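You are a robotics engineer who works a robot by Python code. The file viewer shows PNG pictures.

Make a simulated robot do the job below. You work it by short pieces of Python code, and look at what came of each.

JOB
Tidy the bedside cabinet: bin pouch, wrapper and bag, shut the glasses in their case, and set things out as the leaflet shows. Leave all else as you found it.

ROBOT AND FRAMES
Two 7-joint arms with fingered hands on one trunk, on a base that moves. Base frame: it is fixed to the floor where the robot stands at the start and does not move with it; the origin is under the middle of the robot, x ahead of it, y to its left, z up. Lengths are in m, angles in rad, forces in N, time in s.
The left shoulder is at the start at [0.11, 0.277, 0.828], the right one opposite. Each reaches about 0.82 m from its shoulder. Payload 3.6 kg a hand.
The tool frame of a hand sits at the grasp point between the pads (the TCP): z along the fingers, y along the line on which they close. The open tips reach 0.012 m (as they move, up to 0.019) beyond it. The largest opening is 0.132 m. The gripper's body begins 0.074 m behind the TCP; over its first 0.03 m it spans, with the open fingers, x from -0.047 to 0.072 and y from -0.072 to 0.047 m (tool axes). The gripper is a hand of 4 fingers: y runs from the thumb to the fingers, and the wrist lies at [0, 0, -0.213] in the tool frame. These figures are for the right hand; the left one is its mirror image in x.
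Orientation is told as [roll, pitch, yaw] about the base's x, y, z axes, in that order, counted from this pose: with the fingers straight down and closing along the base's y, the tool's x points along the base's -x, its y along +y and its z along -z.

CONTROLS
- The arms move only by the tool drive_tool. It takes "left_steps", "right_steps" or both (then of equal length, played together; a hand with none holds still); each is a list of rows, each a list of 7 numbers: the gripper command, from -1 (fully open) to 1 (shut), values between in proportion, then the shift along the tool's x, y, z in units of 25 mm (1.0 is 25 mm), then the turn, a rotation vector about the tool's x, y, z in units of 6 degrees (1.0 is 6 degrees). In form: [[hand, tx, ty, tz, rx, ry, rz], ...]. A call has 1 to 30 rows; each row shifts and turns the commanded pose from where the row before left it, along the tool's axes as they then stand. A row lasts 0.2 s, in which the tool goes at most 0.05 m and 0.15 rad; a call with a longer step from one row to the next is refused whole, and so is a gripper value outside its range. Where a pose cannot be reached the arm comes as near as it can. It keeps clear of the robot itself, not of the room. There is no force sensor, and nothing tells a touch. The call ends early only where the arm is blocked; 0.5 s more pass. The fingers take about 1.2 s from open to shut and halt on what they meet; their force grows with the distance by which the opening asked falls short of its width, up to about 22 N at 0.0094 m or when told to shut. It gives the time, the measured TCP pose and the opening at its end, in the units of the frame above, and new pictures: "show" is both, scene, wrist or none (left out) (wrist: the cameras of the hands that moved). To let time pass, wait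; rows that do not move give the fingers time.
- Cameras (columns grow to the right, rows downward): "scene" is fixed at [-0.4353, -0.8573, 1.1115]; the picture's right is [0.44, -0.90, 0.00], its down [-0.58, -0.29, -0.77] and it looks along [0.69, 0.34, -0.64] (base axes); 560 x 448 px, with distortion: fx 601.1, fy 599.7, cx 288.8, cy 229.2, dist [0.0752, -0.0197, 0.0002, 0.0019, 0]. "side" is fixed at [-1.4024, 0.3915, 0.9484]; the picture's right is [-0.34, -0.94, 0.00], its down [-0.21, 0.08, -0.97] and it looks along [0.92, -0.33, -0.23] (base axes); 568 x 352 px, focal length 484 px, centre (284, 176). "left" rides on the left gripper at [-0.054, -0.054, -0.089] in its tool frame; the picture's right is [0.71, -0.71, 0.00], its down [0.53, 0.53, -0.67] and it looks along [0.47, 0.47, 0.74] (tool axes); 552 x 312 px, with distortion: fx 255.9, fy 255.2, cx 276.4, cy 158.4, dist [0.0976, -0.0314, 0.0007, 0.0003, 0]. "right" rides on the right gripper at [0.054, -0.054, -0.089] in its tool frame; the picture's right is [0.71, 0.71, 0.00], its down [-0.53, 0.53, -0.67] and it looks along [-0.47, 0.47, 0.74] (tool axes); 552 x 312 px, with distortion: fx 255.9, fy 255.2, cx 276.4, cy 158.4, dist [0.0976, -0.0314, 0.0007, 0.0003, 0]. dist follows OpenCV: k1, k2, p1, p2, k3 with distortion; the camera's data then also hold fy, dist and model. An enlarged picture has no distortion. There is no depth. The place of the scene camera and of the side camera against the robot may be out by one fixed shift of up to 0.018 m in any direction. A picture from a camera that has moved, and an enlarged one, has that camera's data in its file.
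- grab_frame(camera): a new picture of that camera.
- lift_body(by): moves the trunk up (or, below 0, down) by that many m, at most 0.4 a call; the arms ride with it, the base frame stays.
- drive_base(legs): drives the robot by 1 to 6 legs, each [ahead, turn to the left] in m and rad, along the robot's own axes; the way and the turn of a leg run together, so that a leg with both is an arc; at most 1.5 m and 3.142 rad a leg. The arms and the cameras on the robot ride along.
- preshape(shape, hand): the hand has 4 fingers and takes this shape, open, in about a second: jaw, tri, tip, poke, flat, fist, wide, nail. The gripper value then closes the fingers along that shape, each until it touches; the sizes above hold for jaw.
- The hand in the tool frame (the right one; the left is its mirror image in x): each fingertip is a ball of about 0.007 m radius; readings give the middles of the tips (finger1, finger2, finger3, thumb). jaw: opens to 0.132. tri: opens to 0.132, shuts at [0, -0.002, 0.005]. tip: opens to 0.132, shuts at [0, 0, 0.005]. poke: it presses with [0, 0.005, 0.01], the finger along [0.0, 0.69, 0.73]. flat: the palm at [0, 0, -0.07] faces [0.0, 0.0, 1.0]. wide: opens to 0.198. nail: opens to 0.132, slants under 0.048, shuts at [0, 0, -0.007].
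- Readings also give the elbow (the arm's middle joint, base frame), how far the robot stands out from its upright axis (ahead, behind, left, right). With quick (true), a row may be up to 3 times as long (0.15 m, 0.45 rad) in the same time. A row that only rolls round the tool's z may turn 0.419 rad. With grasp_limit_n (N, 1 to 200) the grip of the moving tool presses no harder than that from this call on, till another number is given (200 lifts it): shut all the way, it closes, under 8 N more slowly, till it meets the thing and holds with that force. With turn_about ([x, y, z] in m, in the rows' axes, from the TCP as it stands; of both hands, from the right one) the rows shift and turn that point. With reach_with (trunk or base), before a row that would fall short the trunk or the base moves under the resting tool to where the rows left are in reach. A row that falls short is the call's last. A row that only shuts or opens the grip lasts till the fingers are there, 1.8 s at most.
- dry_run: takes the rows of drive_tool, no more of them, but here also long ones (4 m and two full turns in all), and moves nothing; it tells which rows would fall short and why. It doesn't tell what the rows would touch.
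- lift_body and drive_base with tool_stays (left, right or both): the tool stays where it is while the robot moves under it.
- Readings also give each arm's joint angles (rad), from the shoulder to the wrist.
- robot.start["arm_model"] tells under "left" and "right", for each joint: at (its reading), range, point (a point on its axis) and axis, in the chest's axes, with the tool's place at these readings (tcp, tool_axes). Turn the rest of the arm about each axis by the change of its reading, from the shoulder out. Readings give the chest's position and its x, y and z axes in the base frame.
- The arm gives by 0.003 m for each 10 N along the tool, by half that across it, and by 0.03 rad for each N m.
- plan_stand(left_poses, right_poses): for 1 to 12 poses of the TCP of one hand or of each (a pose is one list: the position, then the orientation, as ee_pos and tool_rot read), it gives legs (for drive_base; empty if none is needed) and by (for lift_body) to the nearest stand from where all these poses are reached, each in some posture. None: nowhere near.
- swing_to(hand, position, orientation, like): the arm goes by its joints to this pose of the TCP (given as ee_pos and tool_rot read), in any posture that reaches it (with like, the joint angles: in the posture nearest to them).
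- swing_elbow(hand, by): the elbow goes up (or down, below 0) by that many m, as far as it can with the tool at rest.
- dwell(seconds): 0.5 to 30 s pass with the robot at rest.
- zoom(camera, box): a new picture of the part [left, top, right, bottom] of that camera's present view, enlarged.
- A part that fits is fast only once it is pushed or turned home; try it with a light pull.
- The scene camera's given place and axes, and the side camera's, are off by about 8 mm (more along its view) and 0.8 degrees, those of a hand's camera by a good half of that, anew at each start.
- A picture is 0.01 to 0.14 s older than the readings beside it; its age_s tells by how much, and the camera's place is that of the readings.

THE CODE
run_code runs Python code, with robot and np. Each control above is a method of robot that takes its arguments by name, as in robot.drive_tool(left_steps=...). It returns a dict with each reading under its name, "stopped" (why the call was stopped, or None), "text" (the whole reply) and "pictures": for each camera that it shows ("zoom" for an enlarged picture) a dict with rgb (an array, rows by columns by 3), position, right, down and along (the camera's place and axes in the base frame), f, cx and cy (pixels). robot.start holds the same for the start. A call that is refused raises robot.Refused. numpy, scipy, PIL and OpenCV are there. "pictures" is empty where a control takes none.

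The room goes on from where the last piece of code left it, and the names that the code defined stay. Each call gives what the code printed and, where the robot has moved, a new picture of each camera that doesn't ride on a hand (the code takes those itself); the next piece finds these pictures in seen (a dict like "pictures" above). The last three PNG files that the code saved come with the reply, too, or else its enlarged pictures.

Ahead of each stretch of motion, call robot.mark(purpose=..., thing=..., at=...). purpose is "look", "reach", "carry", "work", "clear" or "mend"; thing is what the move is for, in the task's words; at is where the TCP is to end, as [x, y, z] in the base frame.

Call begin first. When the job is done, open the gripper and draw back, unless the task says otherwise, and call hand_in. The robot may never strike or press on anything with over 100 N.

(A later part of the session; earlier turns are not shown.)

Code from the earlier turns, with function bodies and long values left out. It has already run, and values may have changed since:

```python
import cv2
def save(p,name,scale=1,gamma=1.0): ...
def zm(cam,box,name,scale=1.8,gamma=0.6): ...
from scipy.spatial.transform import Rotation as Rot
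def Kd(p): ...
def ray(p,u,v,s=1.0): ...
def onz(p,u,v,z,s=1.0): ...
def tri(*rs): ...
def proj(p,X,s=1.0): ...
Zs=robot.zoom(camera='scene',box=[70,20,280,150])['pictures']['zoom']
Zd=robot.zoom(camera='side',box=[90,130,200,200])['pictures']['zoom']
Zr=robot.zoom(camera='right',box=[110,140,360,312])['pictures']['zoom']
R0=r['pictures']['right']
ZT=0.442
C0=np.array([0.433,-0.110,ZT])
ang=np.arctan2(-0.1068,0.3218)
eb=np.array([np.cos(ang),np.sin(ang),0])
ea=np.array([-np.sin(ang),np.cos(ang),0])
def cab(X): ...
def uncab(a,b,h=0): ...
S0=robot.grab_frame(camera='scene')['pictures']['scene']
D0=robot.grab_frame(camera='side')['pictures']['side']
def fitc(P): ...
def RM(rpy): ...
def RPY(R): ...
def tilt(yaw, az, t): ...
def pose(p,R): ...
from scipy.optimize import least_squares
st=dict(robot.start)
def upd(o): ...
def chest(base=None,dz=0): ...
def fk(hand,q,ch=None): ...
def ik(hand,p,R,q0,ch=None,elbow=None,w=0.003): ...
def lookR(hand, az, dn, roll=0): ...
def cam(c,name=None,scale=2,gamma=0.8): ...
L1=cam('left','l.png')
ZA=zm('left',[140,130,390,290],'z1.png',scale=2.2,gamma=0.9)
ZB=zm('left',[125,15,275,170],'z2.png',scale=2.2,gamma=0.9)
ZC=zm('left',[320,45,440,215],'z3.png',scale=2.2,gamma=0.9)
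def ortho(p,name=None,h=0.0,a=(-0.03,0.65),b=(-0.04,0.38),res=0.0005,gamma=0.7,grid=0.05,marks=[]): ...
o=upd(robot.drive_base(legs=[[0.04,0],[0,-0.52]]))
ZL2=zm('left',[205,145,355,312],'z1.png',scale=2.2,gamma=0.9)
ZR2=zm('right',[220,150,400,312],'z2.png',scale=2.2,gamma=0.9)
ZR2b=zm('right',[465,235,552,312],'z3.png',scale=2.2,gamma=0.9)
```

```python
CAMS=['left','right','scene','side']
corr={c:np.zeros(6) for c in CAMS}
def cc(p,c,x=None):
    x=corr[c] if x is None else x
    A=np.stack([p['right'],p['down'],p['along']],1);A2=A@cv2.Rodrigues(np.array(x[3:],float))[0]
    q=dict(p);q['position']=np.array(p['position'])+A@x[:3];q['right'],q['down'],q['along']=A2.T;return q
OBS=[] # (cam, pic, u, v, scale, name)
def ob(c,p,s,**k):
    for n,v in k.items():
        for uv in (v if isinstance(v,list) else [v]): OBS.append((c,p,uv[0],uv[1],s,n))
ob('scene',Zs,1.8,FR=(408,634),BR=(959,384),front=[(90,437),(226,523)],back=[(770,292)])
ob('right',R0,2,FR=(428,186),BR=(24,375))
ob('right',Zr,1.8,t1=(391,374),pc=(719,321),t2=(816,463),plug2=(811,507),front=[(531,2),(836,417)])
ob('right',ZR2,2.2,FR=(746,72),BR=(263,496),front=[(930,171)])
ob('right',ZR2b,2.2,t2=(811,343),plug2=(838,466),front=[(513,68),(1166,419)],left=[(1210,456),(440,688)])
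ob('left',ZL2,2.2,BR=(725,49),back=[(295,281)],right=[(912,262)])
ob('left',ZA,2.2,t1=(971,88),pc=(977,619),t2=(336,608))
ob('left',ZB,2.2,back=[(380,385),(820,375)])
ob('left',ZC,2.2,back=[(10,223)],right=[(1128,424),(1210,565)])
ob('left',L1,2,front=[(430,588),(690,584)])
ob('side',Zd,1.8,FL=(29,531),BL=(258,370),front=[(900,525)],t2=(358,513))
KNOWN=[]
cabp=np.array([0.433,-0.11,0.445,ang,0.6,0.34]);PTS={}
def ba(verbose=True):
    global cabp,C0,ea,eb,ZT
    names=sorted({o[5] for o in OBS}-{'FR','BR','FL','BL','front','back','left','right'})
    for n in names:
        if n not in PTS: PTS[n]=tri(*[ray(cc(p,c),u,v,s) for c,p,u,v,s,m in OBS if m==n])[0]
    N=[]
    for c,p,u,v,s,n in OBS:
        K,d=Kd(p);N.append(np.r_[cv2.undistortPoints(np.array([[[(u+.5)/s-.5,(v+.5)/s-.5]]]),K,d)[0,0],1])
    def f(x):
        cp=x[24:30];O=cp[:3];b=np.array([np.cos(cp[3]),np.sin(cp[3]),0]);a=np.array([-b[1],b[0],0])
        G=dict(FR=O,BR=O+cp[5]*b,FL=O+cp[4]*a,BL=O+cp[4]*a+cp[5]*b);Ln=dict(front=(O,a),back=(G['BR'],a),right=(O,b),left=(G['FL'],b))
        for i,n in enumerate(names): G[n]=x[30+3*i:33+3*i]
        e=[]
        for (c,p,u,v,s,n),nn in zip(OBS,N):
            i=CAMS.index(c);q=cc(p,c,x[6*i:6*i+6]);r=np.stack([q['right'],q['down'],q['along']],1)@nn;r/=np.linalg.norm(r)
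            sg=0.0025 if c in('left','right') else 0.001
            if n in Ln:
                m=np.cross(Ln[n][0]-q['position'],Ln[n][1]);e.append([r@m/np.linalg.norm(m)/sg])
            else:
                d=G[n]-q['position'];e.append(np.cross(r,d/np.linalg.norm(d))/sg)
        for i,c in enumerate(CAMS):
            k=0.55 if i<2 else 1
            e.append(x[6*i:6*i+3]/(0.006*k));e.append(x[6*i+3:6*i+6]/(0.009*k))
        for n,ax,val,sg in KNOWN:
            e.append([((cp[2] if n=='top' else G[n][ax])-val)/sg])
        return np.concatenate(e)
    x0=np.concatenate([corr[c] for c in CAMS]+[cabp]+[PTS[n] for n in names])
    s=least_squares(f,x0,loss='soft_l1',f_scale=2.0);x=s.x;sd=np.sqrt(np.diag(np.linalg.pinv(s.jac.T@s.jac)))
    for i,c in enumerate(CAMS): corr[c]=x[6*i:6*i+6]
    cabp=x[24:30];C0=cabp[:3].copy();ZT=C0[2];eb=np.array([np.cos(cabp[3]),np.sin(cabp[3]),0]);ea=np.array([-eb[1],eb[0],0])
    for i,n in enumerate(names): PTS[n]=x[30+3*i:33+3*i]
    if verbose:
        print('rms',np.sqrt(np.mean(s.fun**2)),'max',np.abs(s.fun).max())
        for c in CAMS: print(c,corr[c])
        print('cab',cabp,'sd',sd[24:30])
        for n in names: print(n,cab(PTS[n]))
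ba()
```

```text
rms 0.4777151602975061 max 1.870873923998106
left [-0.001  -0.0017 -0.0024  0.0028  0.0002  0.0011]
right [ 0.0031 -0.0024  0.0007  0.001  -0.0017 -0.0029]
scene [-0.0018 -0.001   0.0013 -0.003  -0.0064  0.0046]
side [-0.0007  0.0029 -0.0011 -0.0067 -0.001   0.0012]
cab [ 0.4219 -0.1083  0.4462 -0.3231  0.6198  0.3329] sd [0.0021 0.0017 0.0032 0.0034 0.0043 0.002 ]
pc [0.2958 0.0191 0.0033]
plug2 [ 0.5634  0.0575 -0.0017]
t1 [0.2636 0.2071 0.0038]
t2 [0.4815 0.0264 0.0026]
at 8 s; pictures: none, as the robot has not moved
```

```python
from scipy.interpolate import CubicSpline
from scipy.spatial.transform import RotationSpline, Slerp
def cur(hand): return np.array(st[hand+'_ee_pos'],float),RM(st[hand+'_tool_rot'])
def G(w): return float(np.clip(1-2*w/0.132,-1,1))
grip={'left':-1.0,'right':-1.0}
def path(hand,wps,n=None,vmax=0.04,wmax=0.125,start=None,ease=True):
    # wps: list of (pos,R or None,grip or None); smooth path from the present pose
    p0,R0_=start if start is not None else cur(hand)
    P=[p0];Rs=[R0_];gs=[grip[hand]]
    for w in wps:
        P.append(np.array(w[0],float));Rs.append(Rs[-1] if w[1] is None else w[1]);gs.append(gs[-1] if len(w)<3 or w[2] is None else w[2])
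    P=np.array(P);RR=Rot.from_matrix(np.array(Rs))
    seg=[max(np.linalg.norm(P[i+1]-P[i])/vmax,(RR[i].inv()*RR[i+1]).magnitude()/wmax,1e-3) for i in range(len(P)-1)]
    T=np.r_[0,np.cumsum(seg)]
    from scipy.interpolate import PchipInterpolator
    fp=PchipInterpolator(T,P) if len(P)>2 else (lambda t:P[0]+np.outer(t/T[-1],P[1]-P[0]))
    fr=Slerp(T,RR)
    tt=np.linspace(0,T[-1],400);pp=fp(tt);rr=fr(tt)
    c=np.r_[0,np.cumsum(np.maximum(np.maximum(np.linalg.norm(np.diff(pp,axis=0),axis=1)/vmax,(rr[:-1].inv()*rr[1:]).magnitude()/wmax),1e-9))]
    if n is None: n=max(1,int(np.ceil(c[-1]+(1.0 if ease and c[-1]>2 else 0))))
    wt=np.ones(n)
    if ease and n>=4: wt[0]=wt[-1]=0.5
    ts=np.clip(np.interp(np.r_[0,np.cumsum(wt)]/wt.sum()*c[-1],c,tt),0,T[-1]);ts[-1]=T[-1]
    pp=fp(ts);rr=fr(ts).as_matrix();g=np.interp(ts,T,gs)
    return pp,rr,g
def rows(pth):
    pp,rr,g=pth;out=[]
    for i in range(1,len(pp)):
        d=rr[i-1].T@(pp[i]-pp[i-1]);w=Rot.from_matrix(rr[i-1].T@rr[i]).as_rotvec()
        out.append([float(g[i])]+list(map(float,d/0.025))+list(map(float,w/np.radians(6))))
    return out
def plan(left=None,right=None,n=None,**k):
    W={h:w for h,w in dict(left=left,right=right).items() if w}
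    if n is None: n=max(len(path(h,w,**k)[0])-1 for h,w in W.items())
    return {h:path(h,w,n=n,**k) for h,w in W.items()}
def dry(pl):
    o=robot.dry_run(**{h+'_steps':rows(p) for h,p in pl.items()});print('dry',len(list(pl.values())[0][0])-1,o['text'])
def brief(o=None):
    if o is not None and o.get('stopped'): print('STOPPED',o['stopped'])
    for h in('left','right'):
        print(h,np.array(st[h+'_ee_pos']),'cab',cab(st[h+'_ee_pos']),'rot',st[h+'_tool_rot'],'w',st[h+'_grip_width'],'q',st[h+'_joint angles'],'el',st[h+'_elbow'])
    print('t',st['time_s'],'base',st['robot x, y, heading'],'chest',st['chest position'])
def run(pl,**k):
    o=upd(robot.drive_tool(**{h+'_steps':rows(p) for h,p in pl.items()},**k))
    for h,p in pl.items():
        grip[h]=float(p[2][-1]);P,R=cur(h);print(h,'err mm',(P-p[0][-1])*1000,'deg %.2f'%np.degrees(Rot.from_matrix(R.T@p[1][-1]).magnitude()))
    ex=[x for x in o['text'].split('\n') if x.split(':')[0] not in st]
    if ex: print(ex)
    brief(o);return o
def track(hand,pth,q=None,every=3):
    q=np.array(st[hand+'_joint angles']) if q is None else q
    for i,(p,R) in enumerate(zip(pth[0],pth[1])):
        q,e1,e2,el=ik(hand,p,R,q)
        if i%every==0 or i==len(pth[0])-1: print(i,p,np.round(q,2),'%.3f %.3f'%(e1,e2),el)
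    return q
def cam(c,name=None,scale=2,gamma=0.8):
    p=robot.grab_frame(camera=c)['pictures'][c]
    if name: save(p,name,scale,gamma)
    return p
ortho(cc(ZA,'left'),'o3.png',a=(0.2,0.58),b=(-0.01,0.26),res=0.0003,grid=0.02,h=0.002)
YC=np.degrees(cabp[3])
hov=uncab(0.38,0.10,0.16);Rh=tilt(YC-90,0,0)
pl=plan(left=[(hov,Rh)]);dry(pl);track('left',pl['left'])
ql=np.array(st['left_joint angles'])
q,e1,e2,el=ik('left',hov,Rh,np.array([1.45,1.2,-1.1,1.9,-1.5,1.7,-1.3]));print(q,e1,el)
for s in np.linspace(0,1,7):
    P,Rr,pts=fk('left',ql+(q-ql)*s);print(cab(P),Rr[:,2],pts[3])
```

```text
dry 18 left hand would fall short: row 5, 6, 7, 8, 9, 10, 11, 12, 13, 14, 15, 16, 17, 18 (row 5: joint 7 at its end (1 is at the shoulder); short by 0.005 m and 0.035 rad; another posture of the arm reaches the last pose; with reach_with the robot looks for a place from which the rows are in reach)
left fingertips at the last pose, as now bent (base frame): [[0.616, 0.15, 0.6], [0.708, 0.196, 0.6], [0.662, 0.288, 0.6], [0.57, 0.242, 0.6]]
0 [ 0.6663 -0.0466  0.7006] [ 1.22  1.54 -1.18  2.37 -0.12 -0.79 -2.2 ] 0.000 0.000 [0.5421 0.3886 0.8386]
3 [ 0.6621 -0.0073  0.6867] [ 1.28  1.75 -1.28  2.34 -0.   -0.39 -2.44] 0.000 0.000 [0.5083 0.4226 0.8836]
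6 [0.657  0.0398 0.67  ] [ 2.41  1.81 -2.54  2.21  0.27 -0.03 -2.97] 0.012 0.034 [0.4924 0.4217 0.9314]
9 [0.6519 0.0869 0.6534] [ 2.52  1.93 -2.5   2.11 -1.07  0.53 -1.92] 0.000 0.000 [0.4698 0.4459 0.9179]
12 [0.6468 0.134  0.6367] [ 2.54  1.93 -2.48  2.04 -1.13  0.83 -2.14] 0.000 0.000 [0.4706 0.4446 0.9198]
15 [0.6417 0.1811 0.62  ] [ 2.54  1.9  -2.48  2.03 -1.28  1.05 -2.31] 0.000 0.000 [0.475  0.4397 0.9242]
18 [0.6374 0.2203 0.6062] [ 2.52  1.88 -2.49  2.06 -1.46  1.18 -2.42] 0.000 0.000 [0.4778 0.4368 0.926 ]
[ 1.3024  1.9008 -1.216   2.0851 -1.4131  1.2217 -2.4125] 5.902667155379153e-05 [0.4774 0.4423 0.9132]
[0.135  0.2135 0.2552] [ 0.6192 -0.7459 -0.2456] [0.5428 0.3875 0.8384]
[0.1106 0.1961 0.273 ] [ 0.4093 -0.8917 -0.193 ] [0.5345 0.3979 0.852 ]
[0.1055 0.1675 0.2643] [ 0.1831 -0.9443 -0.2733] [0.525  0.4078 0.8653]
[0.1282 0.1396 0.2328] [ 0.0073 -0.8831 -0.469 ] [0.5145 0.4173 0.8781]
[0.1842 0.12   0.1923] [-0.0744 -0.6955 -0.7147] [0.5031 0.4262 0.8904]
[0.2717 0.1091 0.1622] [-0.062  -0.3887 -0.9193] [0.4907 0.4345 0.9021]
[0.3799 0.1    0.16  ] [ 0.      0.0002 -1.    ] [0.4774 0.4423 0.9132]
at 8 s; pictures: scene, side, o3.png
```

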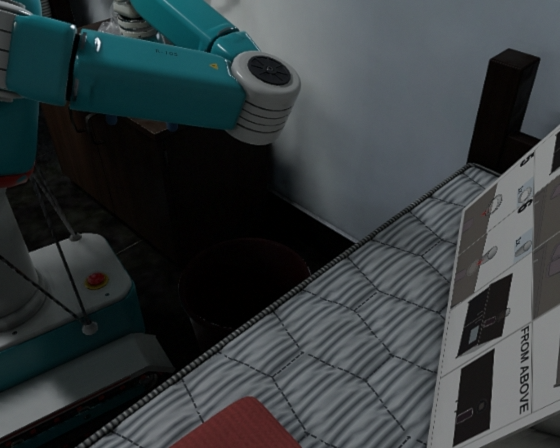

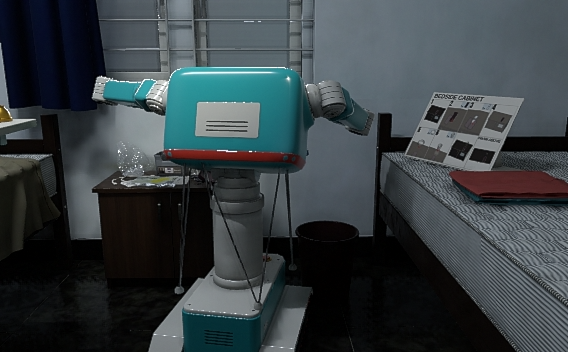

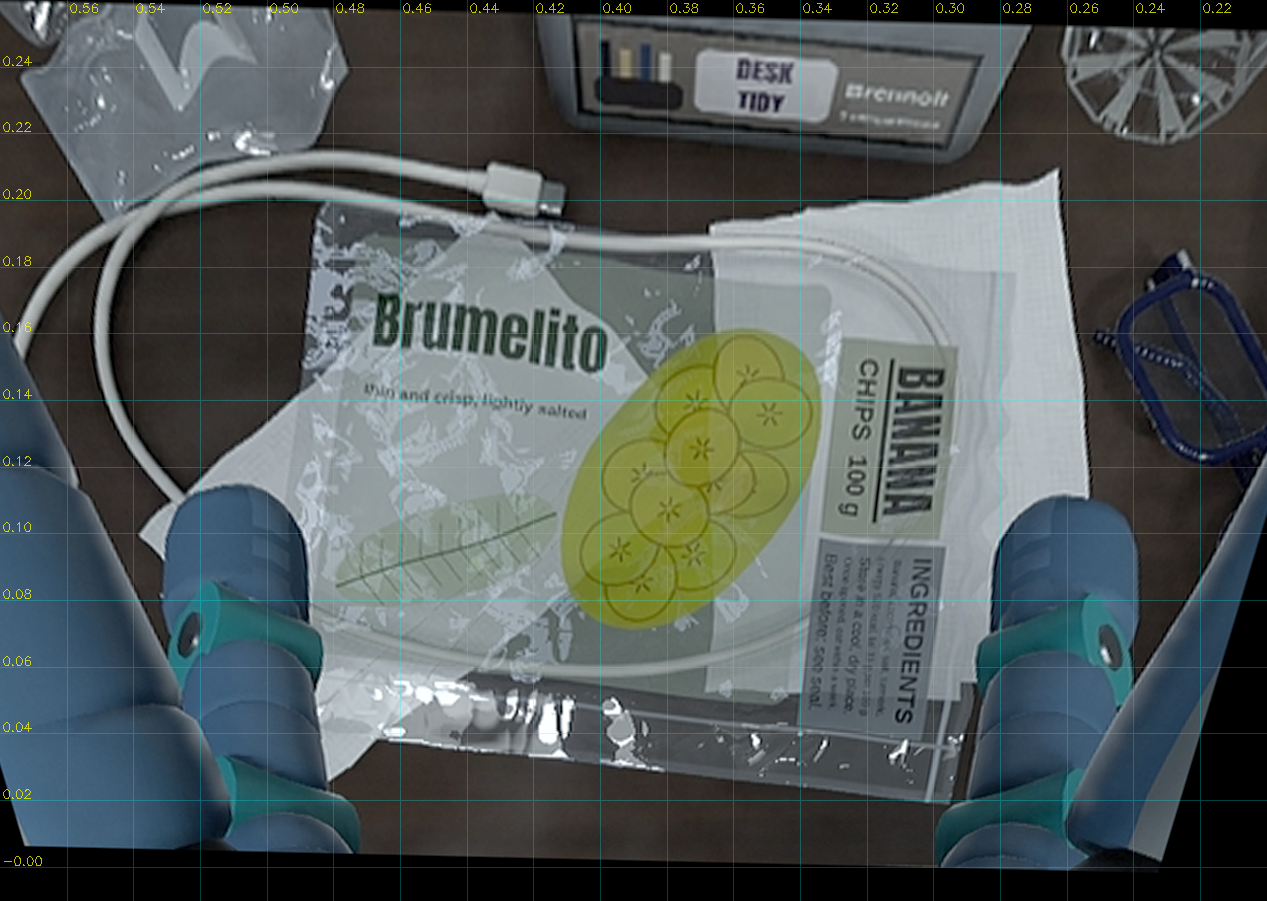

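```python
hov=uncab(0.386,0.09,0.13);Rh=tilt(YC-90,0,0)
q,e1,e2,el=ik('left',hov,Rh,np.array([1.3,1.7,-1.2,2.05,-1.4,1.3,-2.3]));print(q,e1,el)
robot.mark(purpose='reach',thing='pouch',at=uncab(0.386,0.09,0.012).tolist())
o=upd(robot.swing_to(hand='left',position=hov.tolist(),orientation=RPY(Rh).tolist(),like=q.tolist()));brief(o)
o=upd(robot.preshape(shape='tip',hand='left'));print(o['left_fingertips'],o['left_grip_width'])
L3=cam('left','l.png')
Z3=zm('left',[170,0,390,150],'z1.png',scale=2.2,gamma=0.9)
ortho(cc(Z3,'left'),'o3.png',a=(0.26,0.52),b=(-0.01,0.2),res=0.00025,grid=0.02,h=0.002);
```

```text
[ 1.2339  1.899  -1.2516  2.1051 -1.4683  1.1287 -2.4014] 1.2473787821625559e-05 [0.4773 0.4436 0.9096]
left [0.6295 0.2284 0.5777] cab [0.3851 0.0899 0.1315] rot [-0.004, 0.002, -1.889] w 0.1321 q [1.225, 1.894, -1.244, 2.101, -1.468, 1.133, -2.396] el [0.4784, 0.4456, 0.9119]
right [ 0.2907 -0.2328  0.6104] cab [-0.1598 -0.0849  0.1642] rot [0.002, 0.002, -0.53] w 0.1319 q [1.388, 0.656, -0.937, 2.337, 1.421, -1.925, 0.291] el [0.1973, -0.4922, 0.7311]
t 10.7 base [0.0495, 0.0251, -0.527] chest [0.1072, -0.0066, 0.828]
[[-0.0929, -0.0002, -0.0068], [0.0003, 0.0732, 0.0055], [0.0933, -0.0006, -0.0069], [-0.0003, -0.0732, 0.0057]] 0.1321
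at 12 s; pictures: scene, side, l.png, z1.png, o3.png
```

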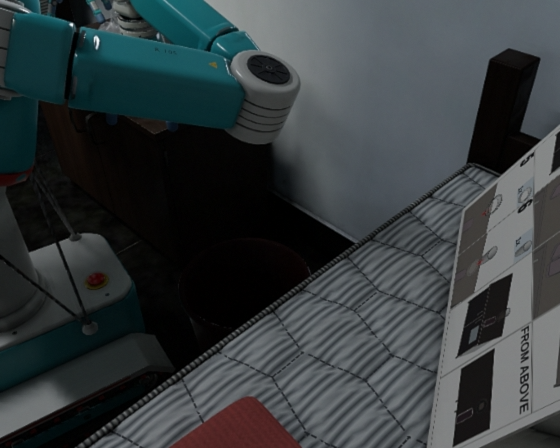

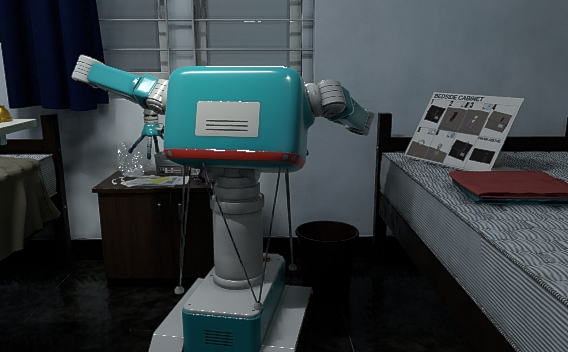

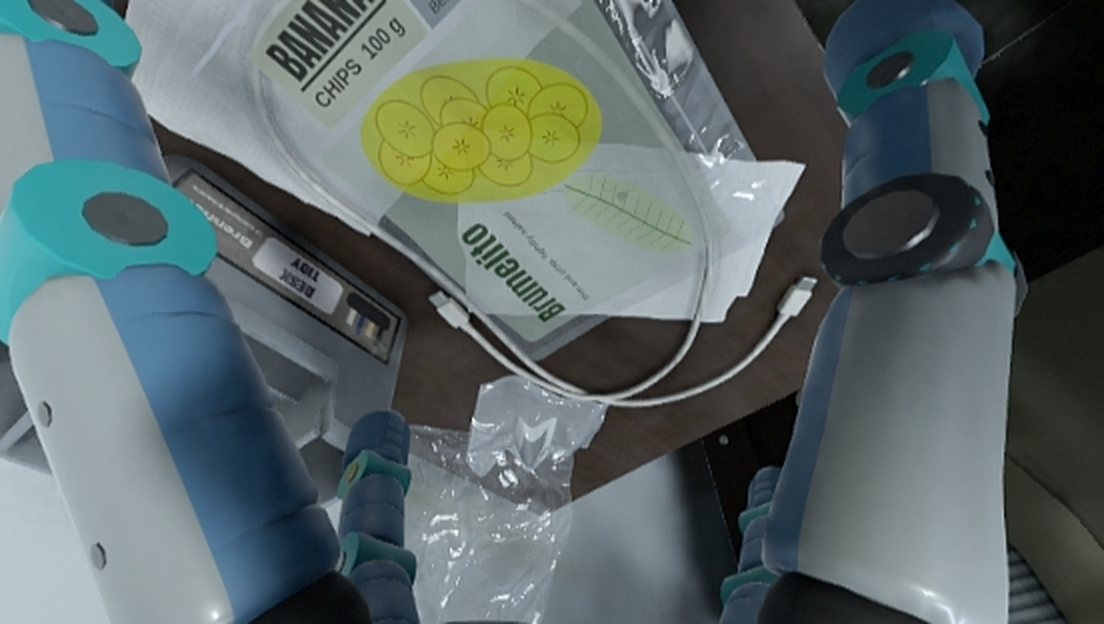

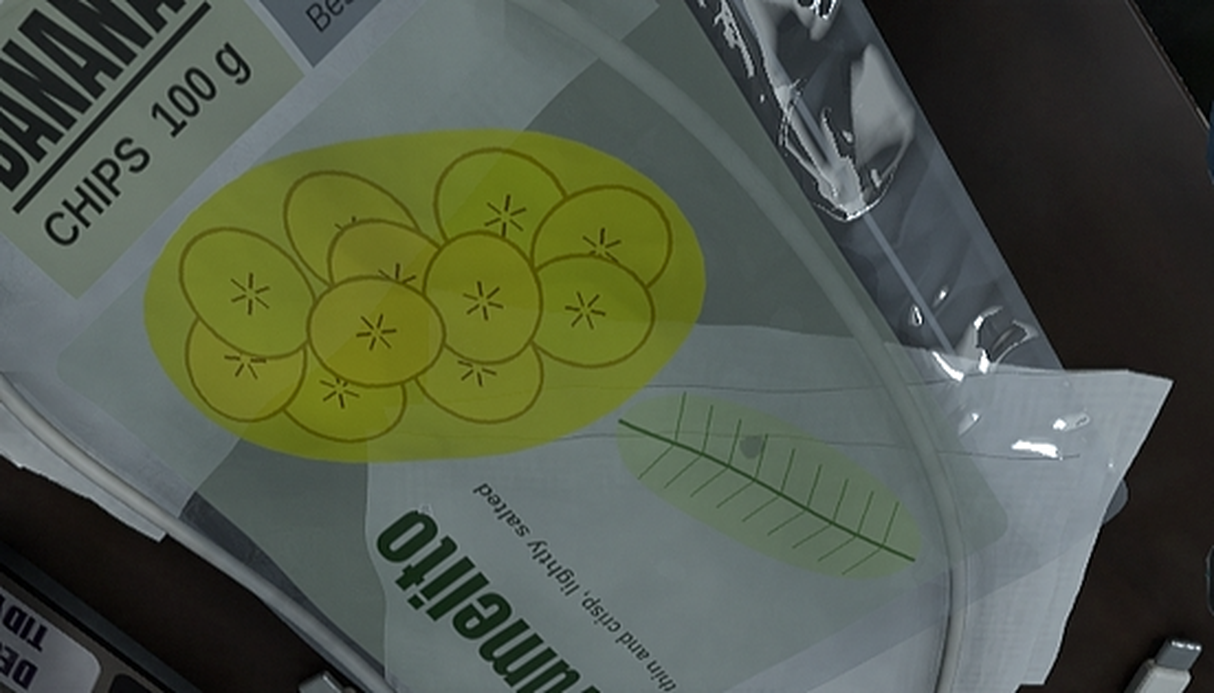

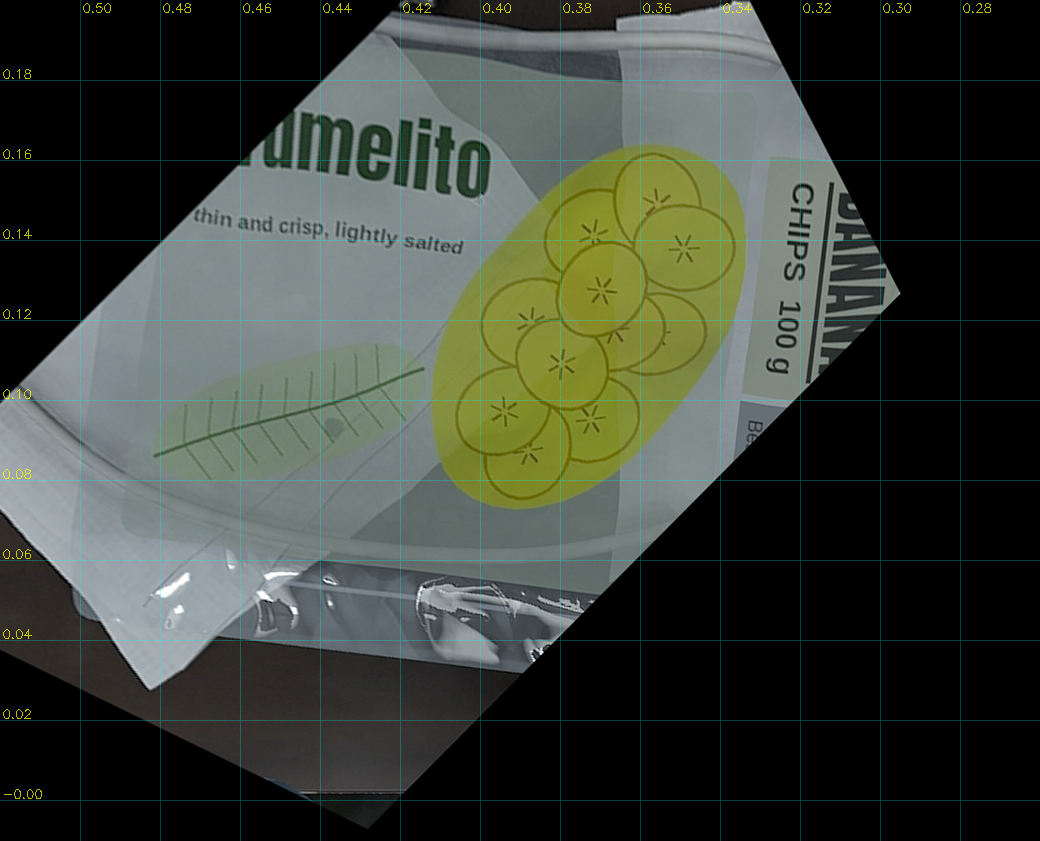

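```python
ob('left',ZA,2.2,s2=(763,261),s4=(704,290),s5=(678,340),s6=(634,376),s7=(701,378),lf1=(576,347),lf2=(367,414),t3=(703,127))
ob('left',Z3,2.2,s2=(250,293),s4=(376,331),s5=(483,300),s6=(586,310),s7=(505,215),lf1=(619,421),lf2=(915,561),t2=(1173,381),t3=(163,541),plug2=(1190,641),front=[(1133,2),(1205,118)])
ob('left',L3,2,left=[(790,394),(580,497)])
ba()
Z3b=zm('left',[190,165,330,312],'z1.png',scale=2.2,gamma=0.9)
Zd3=zm('side',[100,125,190,195],'z2.png',scale=2.2,gamma=0.7)
```

```text
rms 0.40959661804160435 max 1.8289202135060683
left [-0.0008 -0.0022 -0.0024  0.0042  0.0011  0.0011]
right [ 0.0025 -0.0019  0.0001  0.0011 -0.0022 -0.0014]
scene [-0.0018 -0.0011  0.0012 -0.0027 -0.0061  0.0053]
side [-0.0002  0.0027 -0.0014 -0.0063 -0.0014  0.0013]
cab [ 0.4222 -0.1089  0.4469 -0.3243  0.6222  0.3327] sd [0.0014 0.0011 0.0027 0.002  0.0028 0.0014]
lf1 [0.4131 0.1049 0.0045]
lf2 [0.4786 0.0829 0.006 ]
pc [0.296  0.0191 0.0032]
plug2 [0.5375 0.0518 0.0073]
s2 [0.3491 0.1343 0.0049]
s4 [0.3698 0.1252 0.0019]
s5 [0.3793 0.1063 0.0038]
s6 [0.3941 0.095  0.0021]
s7 [0.3722 0.0928 0.0036]
t1 [0.2638 0.2073 0.0036]
t2 [0.4816 0.0261 0.0027]
t3 [0.367  0.1927 0.0011]
at 12 s; pictures: z1.png, z2.png
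```

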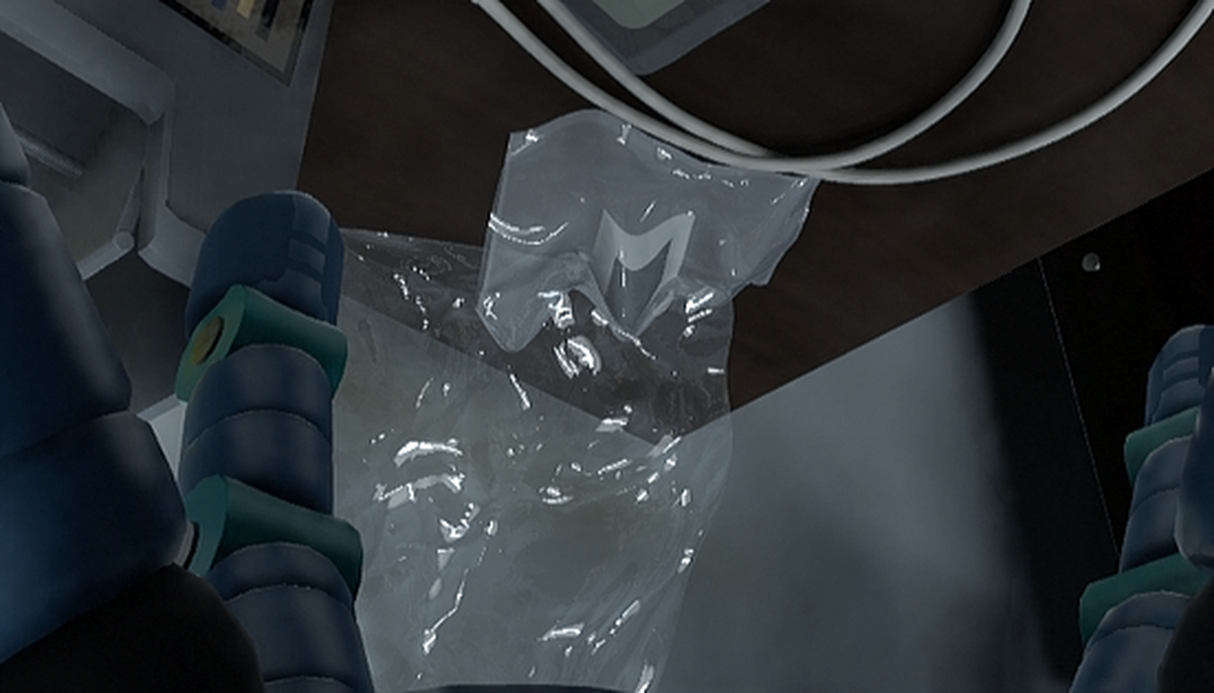

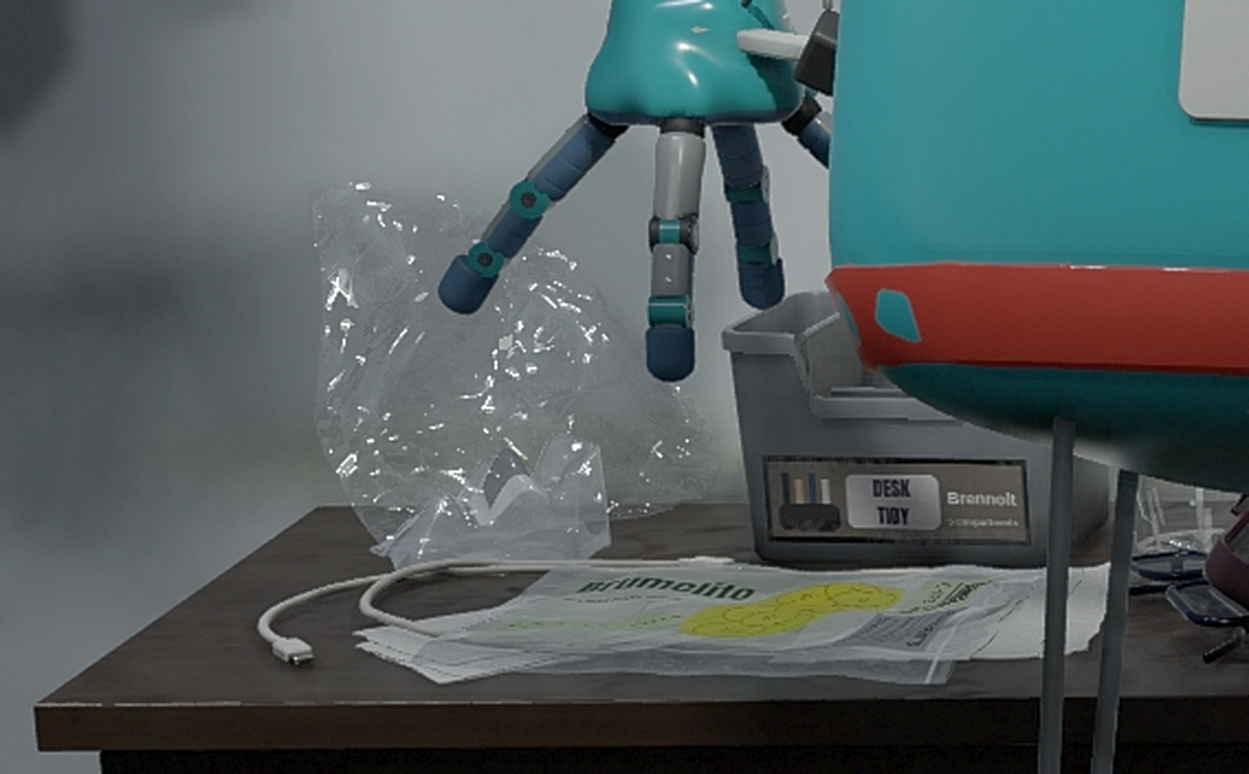

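```python
def tips(hand):
    P,R=cur(hand);return np.array(st[hand+'_fingertips'])@R.T+P
T=tips('left');print(proj(cc(Zd3,'side'),T,2.2))
def known(n,X,sg=0.0012):
    PTS[n]=np.array(X,float)
    for i in range(3): KNOWN.append((n,i,X[i],sg))
known('k1',T[3]);known('k2',T[1]);known('k3',T[2])
ob('side',Zd3,2.2,k1=(671,363),k2=(762,291),k3=(463,296),FL=(35,704),BL=(320,506),t2=(441,683),pc=(947,683),s2=(868,596),front=[(1030,701)],w1=(487,523),w2=(511,446))
ob('left',Z3b,2.2,BL=(662,447),w1=(693,211),w2=(633,338),w3=(510,348),w4=(510,134),w5=(820,178),w6=(767,285))
ob('left',ZB,2.2,w1=(572,572),w2=(564,478),w3=(632,423),w4=(705,548),w5=(493,647),w6=(448,553))
```

```text
[[971.5794 284.0013]
 [766.5924 283.4105]
 [468.9748 287.3793]
 [677.2914 355.7677]]
at 12 s; pictures: none, as the robot has not moved
```

```python
ba()
# bag outline: rays from the side view and the two left views
for n,(a_,b_) in dict(top=((Zd3,362,186),(ZB,402,64)),g1=((Zd3,340,285),(ZB,340,232)),right=((Zd3,722,470),(ZB,778,385)),g2=((Zd3,560,258),(ZB,557,135)),g3=((Zd3,660,448),(ZB,724,368)),g4=((Zd3,345,465),(ZB,425,392))).items():
    X,e=tri(ray(cc(a_[0],'side'),a_[1],a_[2],2.2),ray(cc(b_[0],'left'),b_[1],b_[2],2.2));print(n,cab(X),np.round(e,4),proj(cc(Z3b,'left'),X,2.2))
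```

```text
rms 0.4194242402988342 max 2.0967204764744047
left [-0.0005 -0.0021 -0.0041  0.0038  0.0025  0.0022]
right [ 0.003  -0.001  -0.0009  0.0007 -0.0014 -0.0019]
scene [-0.0017 -0.0019  0.0019 -0.0021 -0.0072  0.0055]
side [ 0.0027  0.0021 -0.0018 -0.0054 -0.0029  0.001 ]
cab [ 0.4214 -0.1086  0.4493 -0.3237  0.6212  0.3317] sd [0.0011 0.001  0.0016 0.0018 0.0017 0.0011]
k1 [0.3851 0.0166 0.1229]
k2 [0.3864 0.163  0.1225]
k3 [0.4791 0.0887 0.1351]
lf1 [0.412  0.1042 0.0053]
lf2 [0.4773 0.0825 0.0065]
pc [0.2953 0.0189 0.0027]
plug2 [0.5366 0.0518 0.007 ]
s2 [0.3484 0.1324 0.0074]
s4 [0.3689 0.124  0.0033]
s5 [0.3785 0.1054 0.0049]
s6 [0.3931 0.0943 0.0029]
s7 [0.3714 0.0921 0.0046]
t1 [0.2629 0.2064 0.0035]
t2 [0.4809 0.0261 0.0024]
t3 [0.3661 0.1905 0.0029]
w1 [0.5166 0.2129 0.0188]
w2 [0.5144 0.232  0.0479]
w3 [0.4943 0.2551 0.0496]
w4 [0.4743 0.2373 0.0028]
w5 [0.5469 0.1936 0.0014]
w6 [0.5708 0.2351 0.0042]
top [0.5846 0.355  0.1289] [0.0148 0.0148] [[498.721  881.6181]]
g1 [0.5913 0.3002 0.0994] [0.0032 0.0032] [[659.4442 715.5544]]
right [0.4465 0.3064 0.0197] [0.0022 0.0022] [[256.5028 254.3989]]
g2 [0.5189 0.3482 0.103 ] [0.002 0.002] [[329.0308 709.5941]]
g3 [0.4687 0.3046 0.0301] [0.0002 0.0002] [[322.5016 318.7886]]
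g4 [0.5936 0.3024 0.0227] [0.0055 0.0055] [[662.0338 450.7716]]
at 12 s; pictures: none, as the robot has not moved
```

```python
YC=np.degrees(cabp[3])
Rp=tilt(YC-90-20,0,0);pp_=uncab(0.381,0.093,0.032)
park=np.array([0.08,-0.54,0.70]);Rpark=tilt(-20,0,0)
pl=plan(left=[(uncab(0.382,0.092,0.07),Rp,G(0.03)),(pp_,Rp,G(0.03))],right=[(park,Rpark)]);dry(pl)
track('right',pl['right']);track('left',pl['left'],every=20)
```

```text
dry 11 right hand would fall short: row 4, 5, 6, 7, 8, 9, 10, 11 (row 4: joint 4, 6 at its end (1 is at the shoulder); short by 0.039 m and 0.017 rad; another posture of the arm reaches the last pose; with reach_with the robot looks for a place from which the rows are in reach)
left fingertips at the last pose, as now bent (base frame): [[0.573, 0.152, 0.487], [0.689, 0.179, 0.475], [0.69, 0.297, 0.487], [0.575, 0.27, 0.474]]
right fingertips at the last pose, as now bent (base frame): [[0.011, -0.516, 0.697], [0.103, -0.473, 0.697], [0.146, -0.565, 0.697], [0.053, -0.609, 0.697]]
0 [ 0.2907 -0.2328  0.6104] [ 1.38  0.65 -0.94  2.33  1.41 -1.92  0.29] 0.000 0.000 [ 0.1969 -0.4902  0.7285]
3 [ 0.238  -0.3096  0.6328] [ 1.21  0.92 -0.67  2.48  1.55 -1.98  0.08] 0.005 0.013 [ 0.1135 -0.5431  0.7329]
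6 [ 0.1748 -0.4018  0.6597] [ 0.82  1.27 -0.15  2.48  1.72 -1.98 -0.39] 0.013 0.030 [-0.0252 -0.5714  0.7576]
9 [ 0.1116 -0.4939  0.6866] [-0.03  1.52  0.68  2.37  1.78 -1.83 -0.93] 0.000 0.000 [-0.1627 -0.5386  0.8187]
11 [ 0.08 -0.54  0.7 ] [-0.12  1.41  0.85  2.25  1.73 -1.98 -1.17] 0.000 0.000 [-0.1839 -0.5252  0.7948]
0 [0.6292 0.228  0.5777] [ 1.23  1.88 -1.24  2.1  -1.47  1.14 -2.39] 0.000 0.000 [0.4792 0.4439 0.9103]
11 [0.6307 0.2231 0.4813] [ 1.11  1.7  -1.36  2.   -1.68  0.96 -2.65] 0.000 0.000 [0.5106 0.4262 0.862 ]
at 12 s; pictures: scene, side
```

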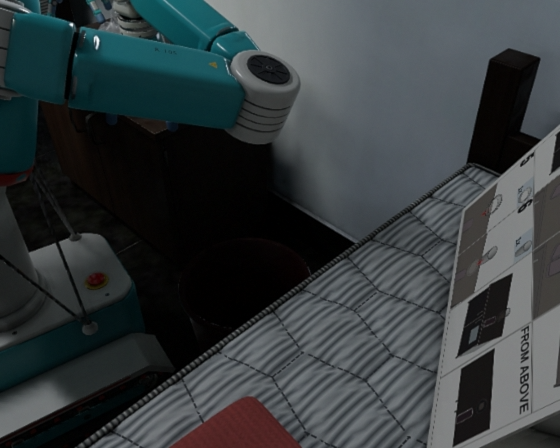

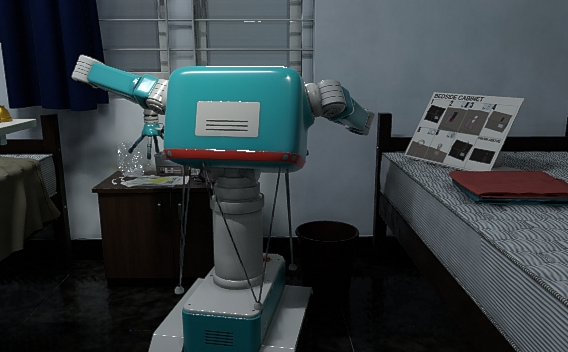

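```python
park=np.array([0.08,-0.60,0.66]);Rpark=tilt(-20,0,0)
pl=plan(left=[(uncab(0.382,0.092,0.07),Rp,G(0.03)),(pp_,Rp,G(0.03))],right=[([0.26,-0.44,0.63],tilt(-25,0,0)),(park,Rpark)])
o=robot.dry_run(**{h+'_steps':rows(p) for h,p in pl.items()});print(o['text'])
if 'short' not in o['text']:
    robot.mark(purpose='reach',thing='pouch',at=uncab(0.381,0.093,0.012).tolist())
    run(pl);print(st['left_fingertips'],[cab(t) for t in tips('left')])
    L4=cam('left','l.png');R4=cam('right','r.png');Zd4=zm('side',[110,145,180,195],'z2.png',scale=2,gamma=0.7)
```

```text
every row is in reach
left fingertips at the last pose, as now bent (base frame): [[0.573, 0.152, 0.487], [0.689, 0.178, 0.475], [0.69, 0.296, 0.487], [0.575, 0.27, 0.475]]
right fingertips at the last pose, as now bent (base frame): [[0.011, -0.576, 0.657], [0.103, -0.533, 0.657], [0.146, -0.625, 0.657], [0.053, -0.669, 0.657]]
left err mm [ 0.7554  0.9146 -2.4327] deg 0.14
right err mm [-3.4 -0.8  1.2] deg 0.24
left [0.6315 0.224  0.4789] cab [0.3821 0.0934 0.0296] rot [0.002, 0.0, -2.245] w 0.029 q [1.082, 1.71, -1.318, 2.007, -1.674, 0.963, -2.658] el [0.5097, 0.4256, 0.8629]
right [ 0.0766 -0.6008  0.6612] cab [-0.5764 -0.1703  0.2119] rot [-0.003, 0.003, -0.349] w 0.1319 q [1.042, 2.278, -1.054, 2.119, 1.995, -1.126, -1.581] el [-0.1599, -0.482, 0.9877]
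t 15.3 base [0.0495, 0.0251, -0.528] chest [0.1073, -0.007, 0.826]
[[-0.0939, -0.0004, -0.0075], [-0.0003, 0.0205, 0.0044], [0.0941, 0.0003, -0.0081], [0.0, -0.0223, 0.0061]] [array([0.2941, 0.0608, 0.0371]), array([0.3748, 0.1126, 0.0252]), array([0.4704, 0.126 , 0.0377]), array([0.3898, 0.0725, 0.0234])]
at 15 s; pictures: scene, side, l.png, r.png, z2.png
```

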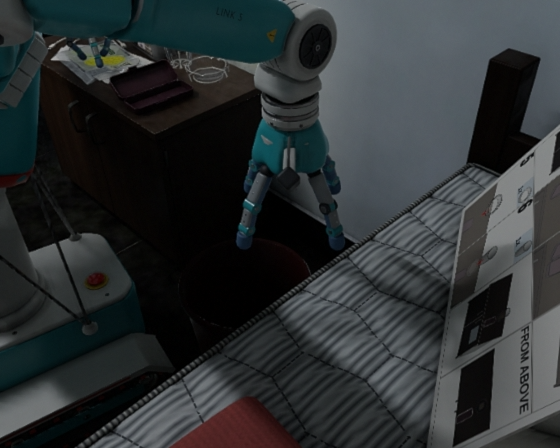

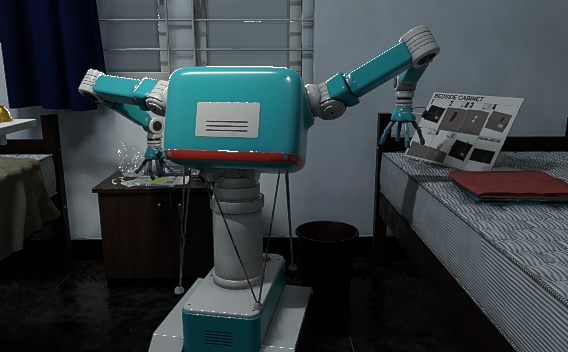

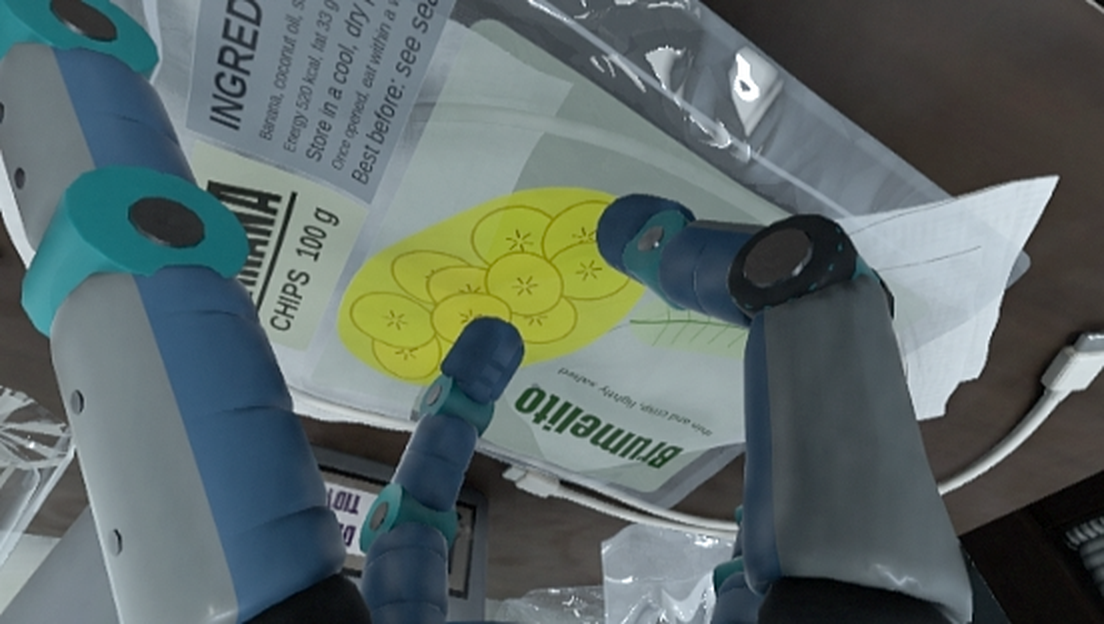

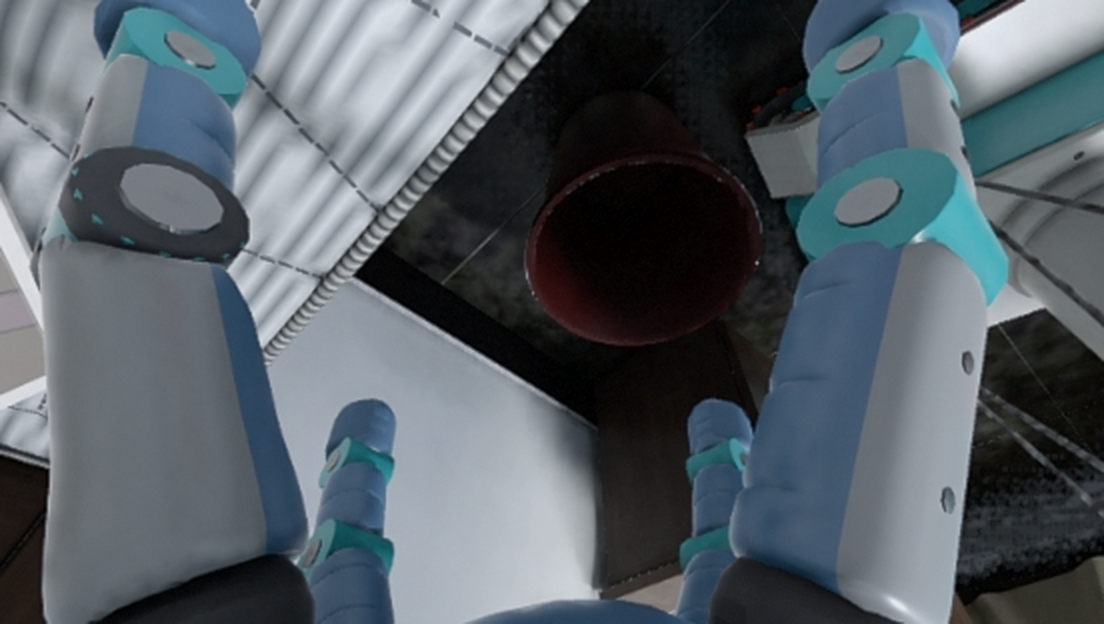

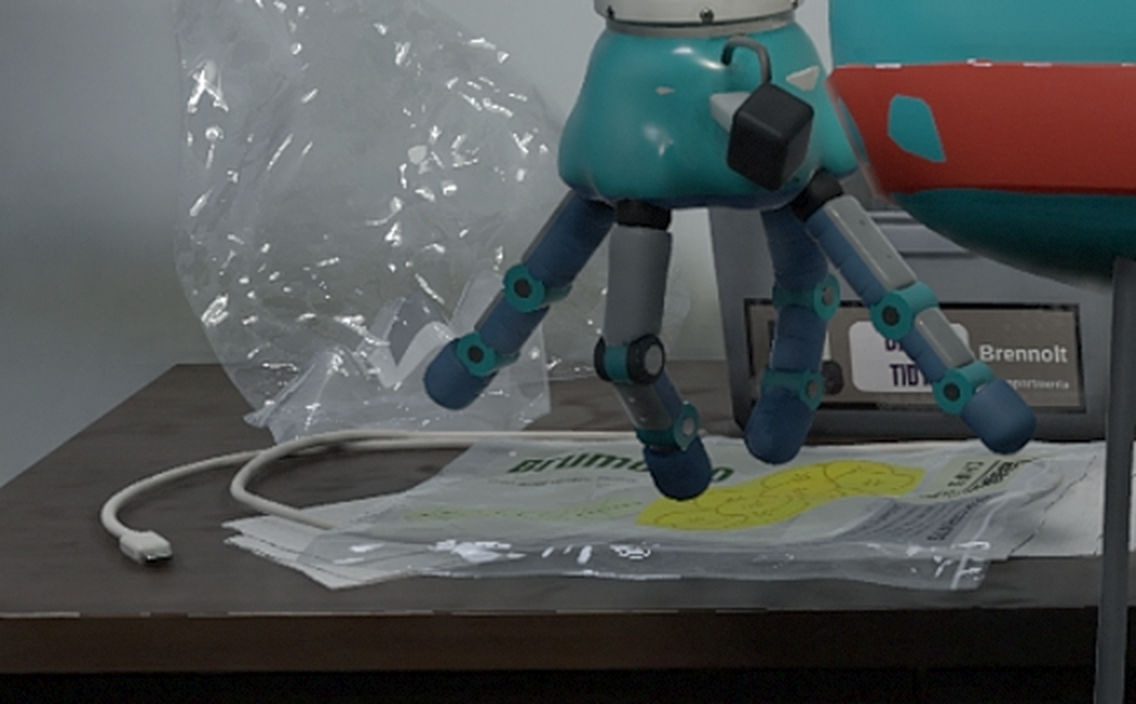

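```python
P,R=cur('left');tgt=uncab(0.381,0.0935,0.0115)
robot.mark(purpose='reach',thing='pouch',at=tgt.tolist())
run(plan(left=[(tgt,Rp)],n=4));print(st['left_fingertips'],[cab(t) for t in tips('left')])
L5=cam('left','l.png');Zd4=zm('side',[130,160,180,195],'z2.png',scale=2,gamma=0.7)
```

```text
left err mm [ 0.5813 -1.6264  1.6673] deg 0.14
left [0.6318 0.2213 0.4625] cab [0.3796 0.0946 0.0132] rot [0.002, 0.0, -2.245] w 0.0315 q [1.059, 1.674, -1.326, 1.981, -1.709, 0.941, -2.642] el [0.5123, 0.4242, 0.8513]
right [ 0.0765 -0.601   0.6611] cab [-0.5766 -0.1704  0.2118] rot [-0.003, 0.003, -0.349] w 0.1319 q [1.042, 2.276, -1.054, 2.119, 1.995, -1.126, -1.581] el [-0.1599, -0.482, 0.9877]
t 16.6 base [0.0495, 0.0251, -0.528] chest [0.1072, -0.0072, 0.8261]
[[-0.0939, -0.0004, -0.0075], [-0.0003, 0.0205, 0.0044], [0.0941, 0.0003, -0.0081], [0.0006, -0.0217, 0.0047]] [array([0.2916, 0.0619, 0.0207]), array([0.3723, 0.1137, 0.0088]), array([0.4679, 0.1271, 0.0213]), array([0.3877, 0.0744, 0.0084])]
at 17 s; pictures: scene, side, l.png, z2.png
```

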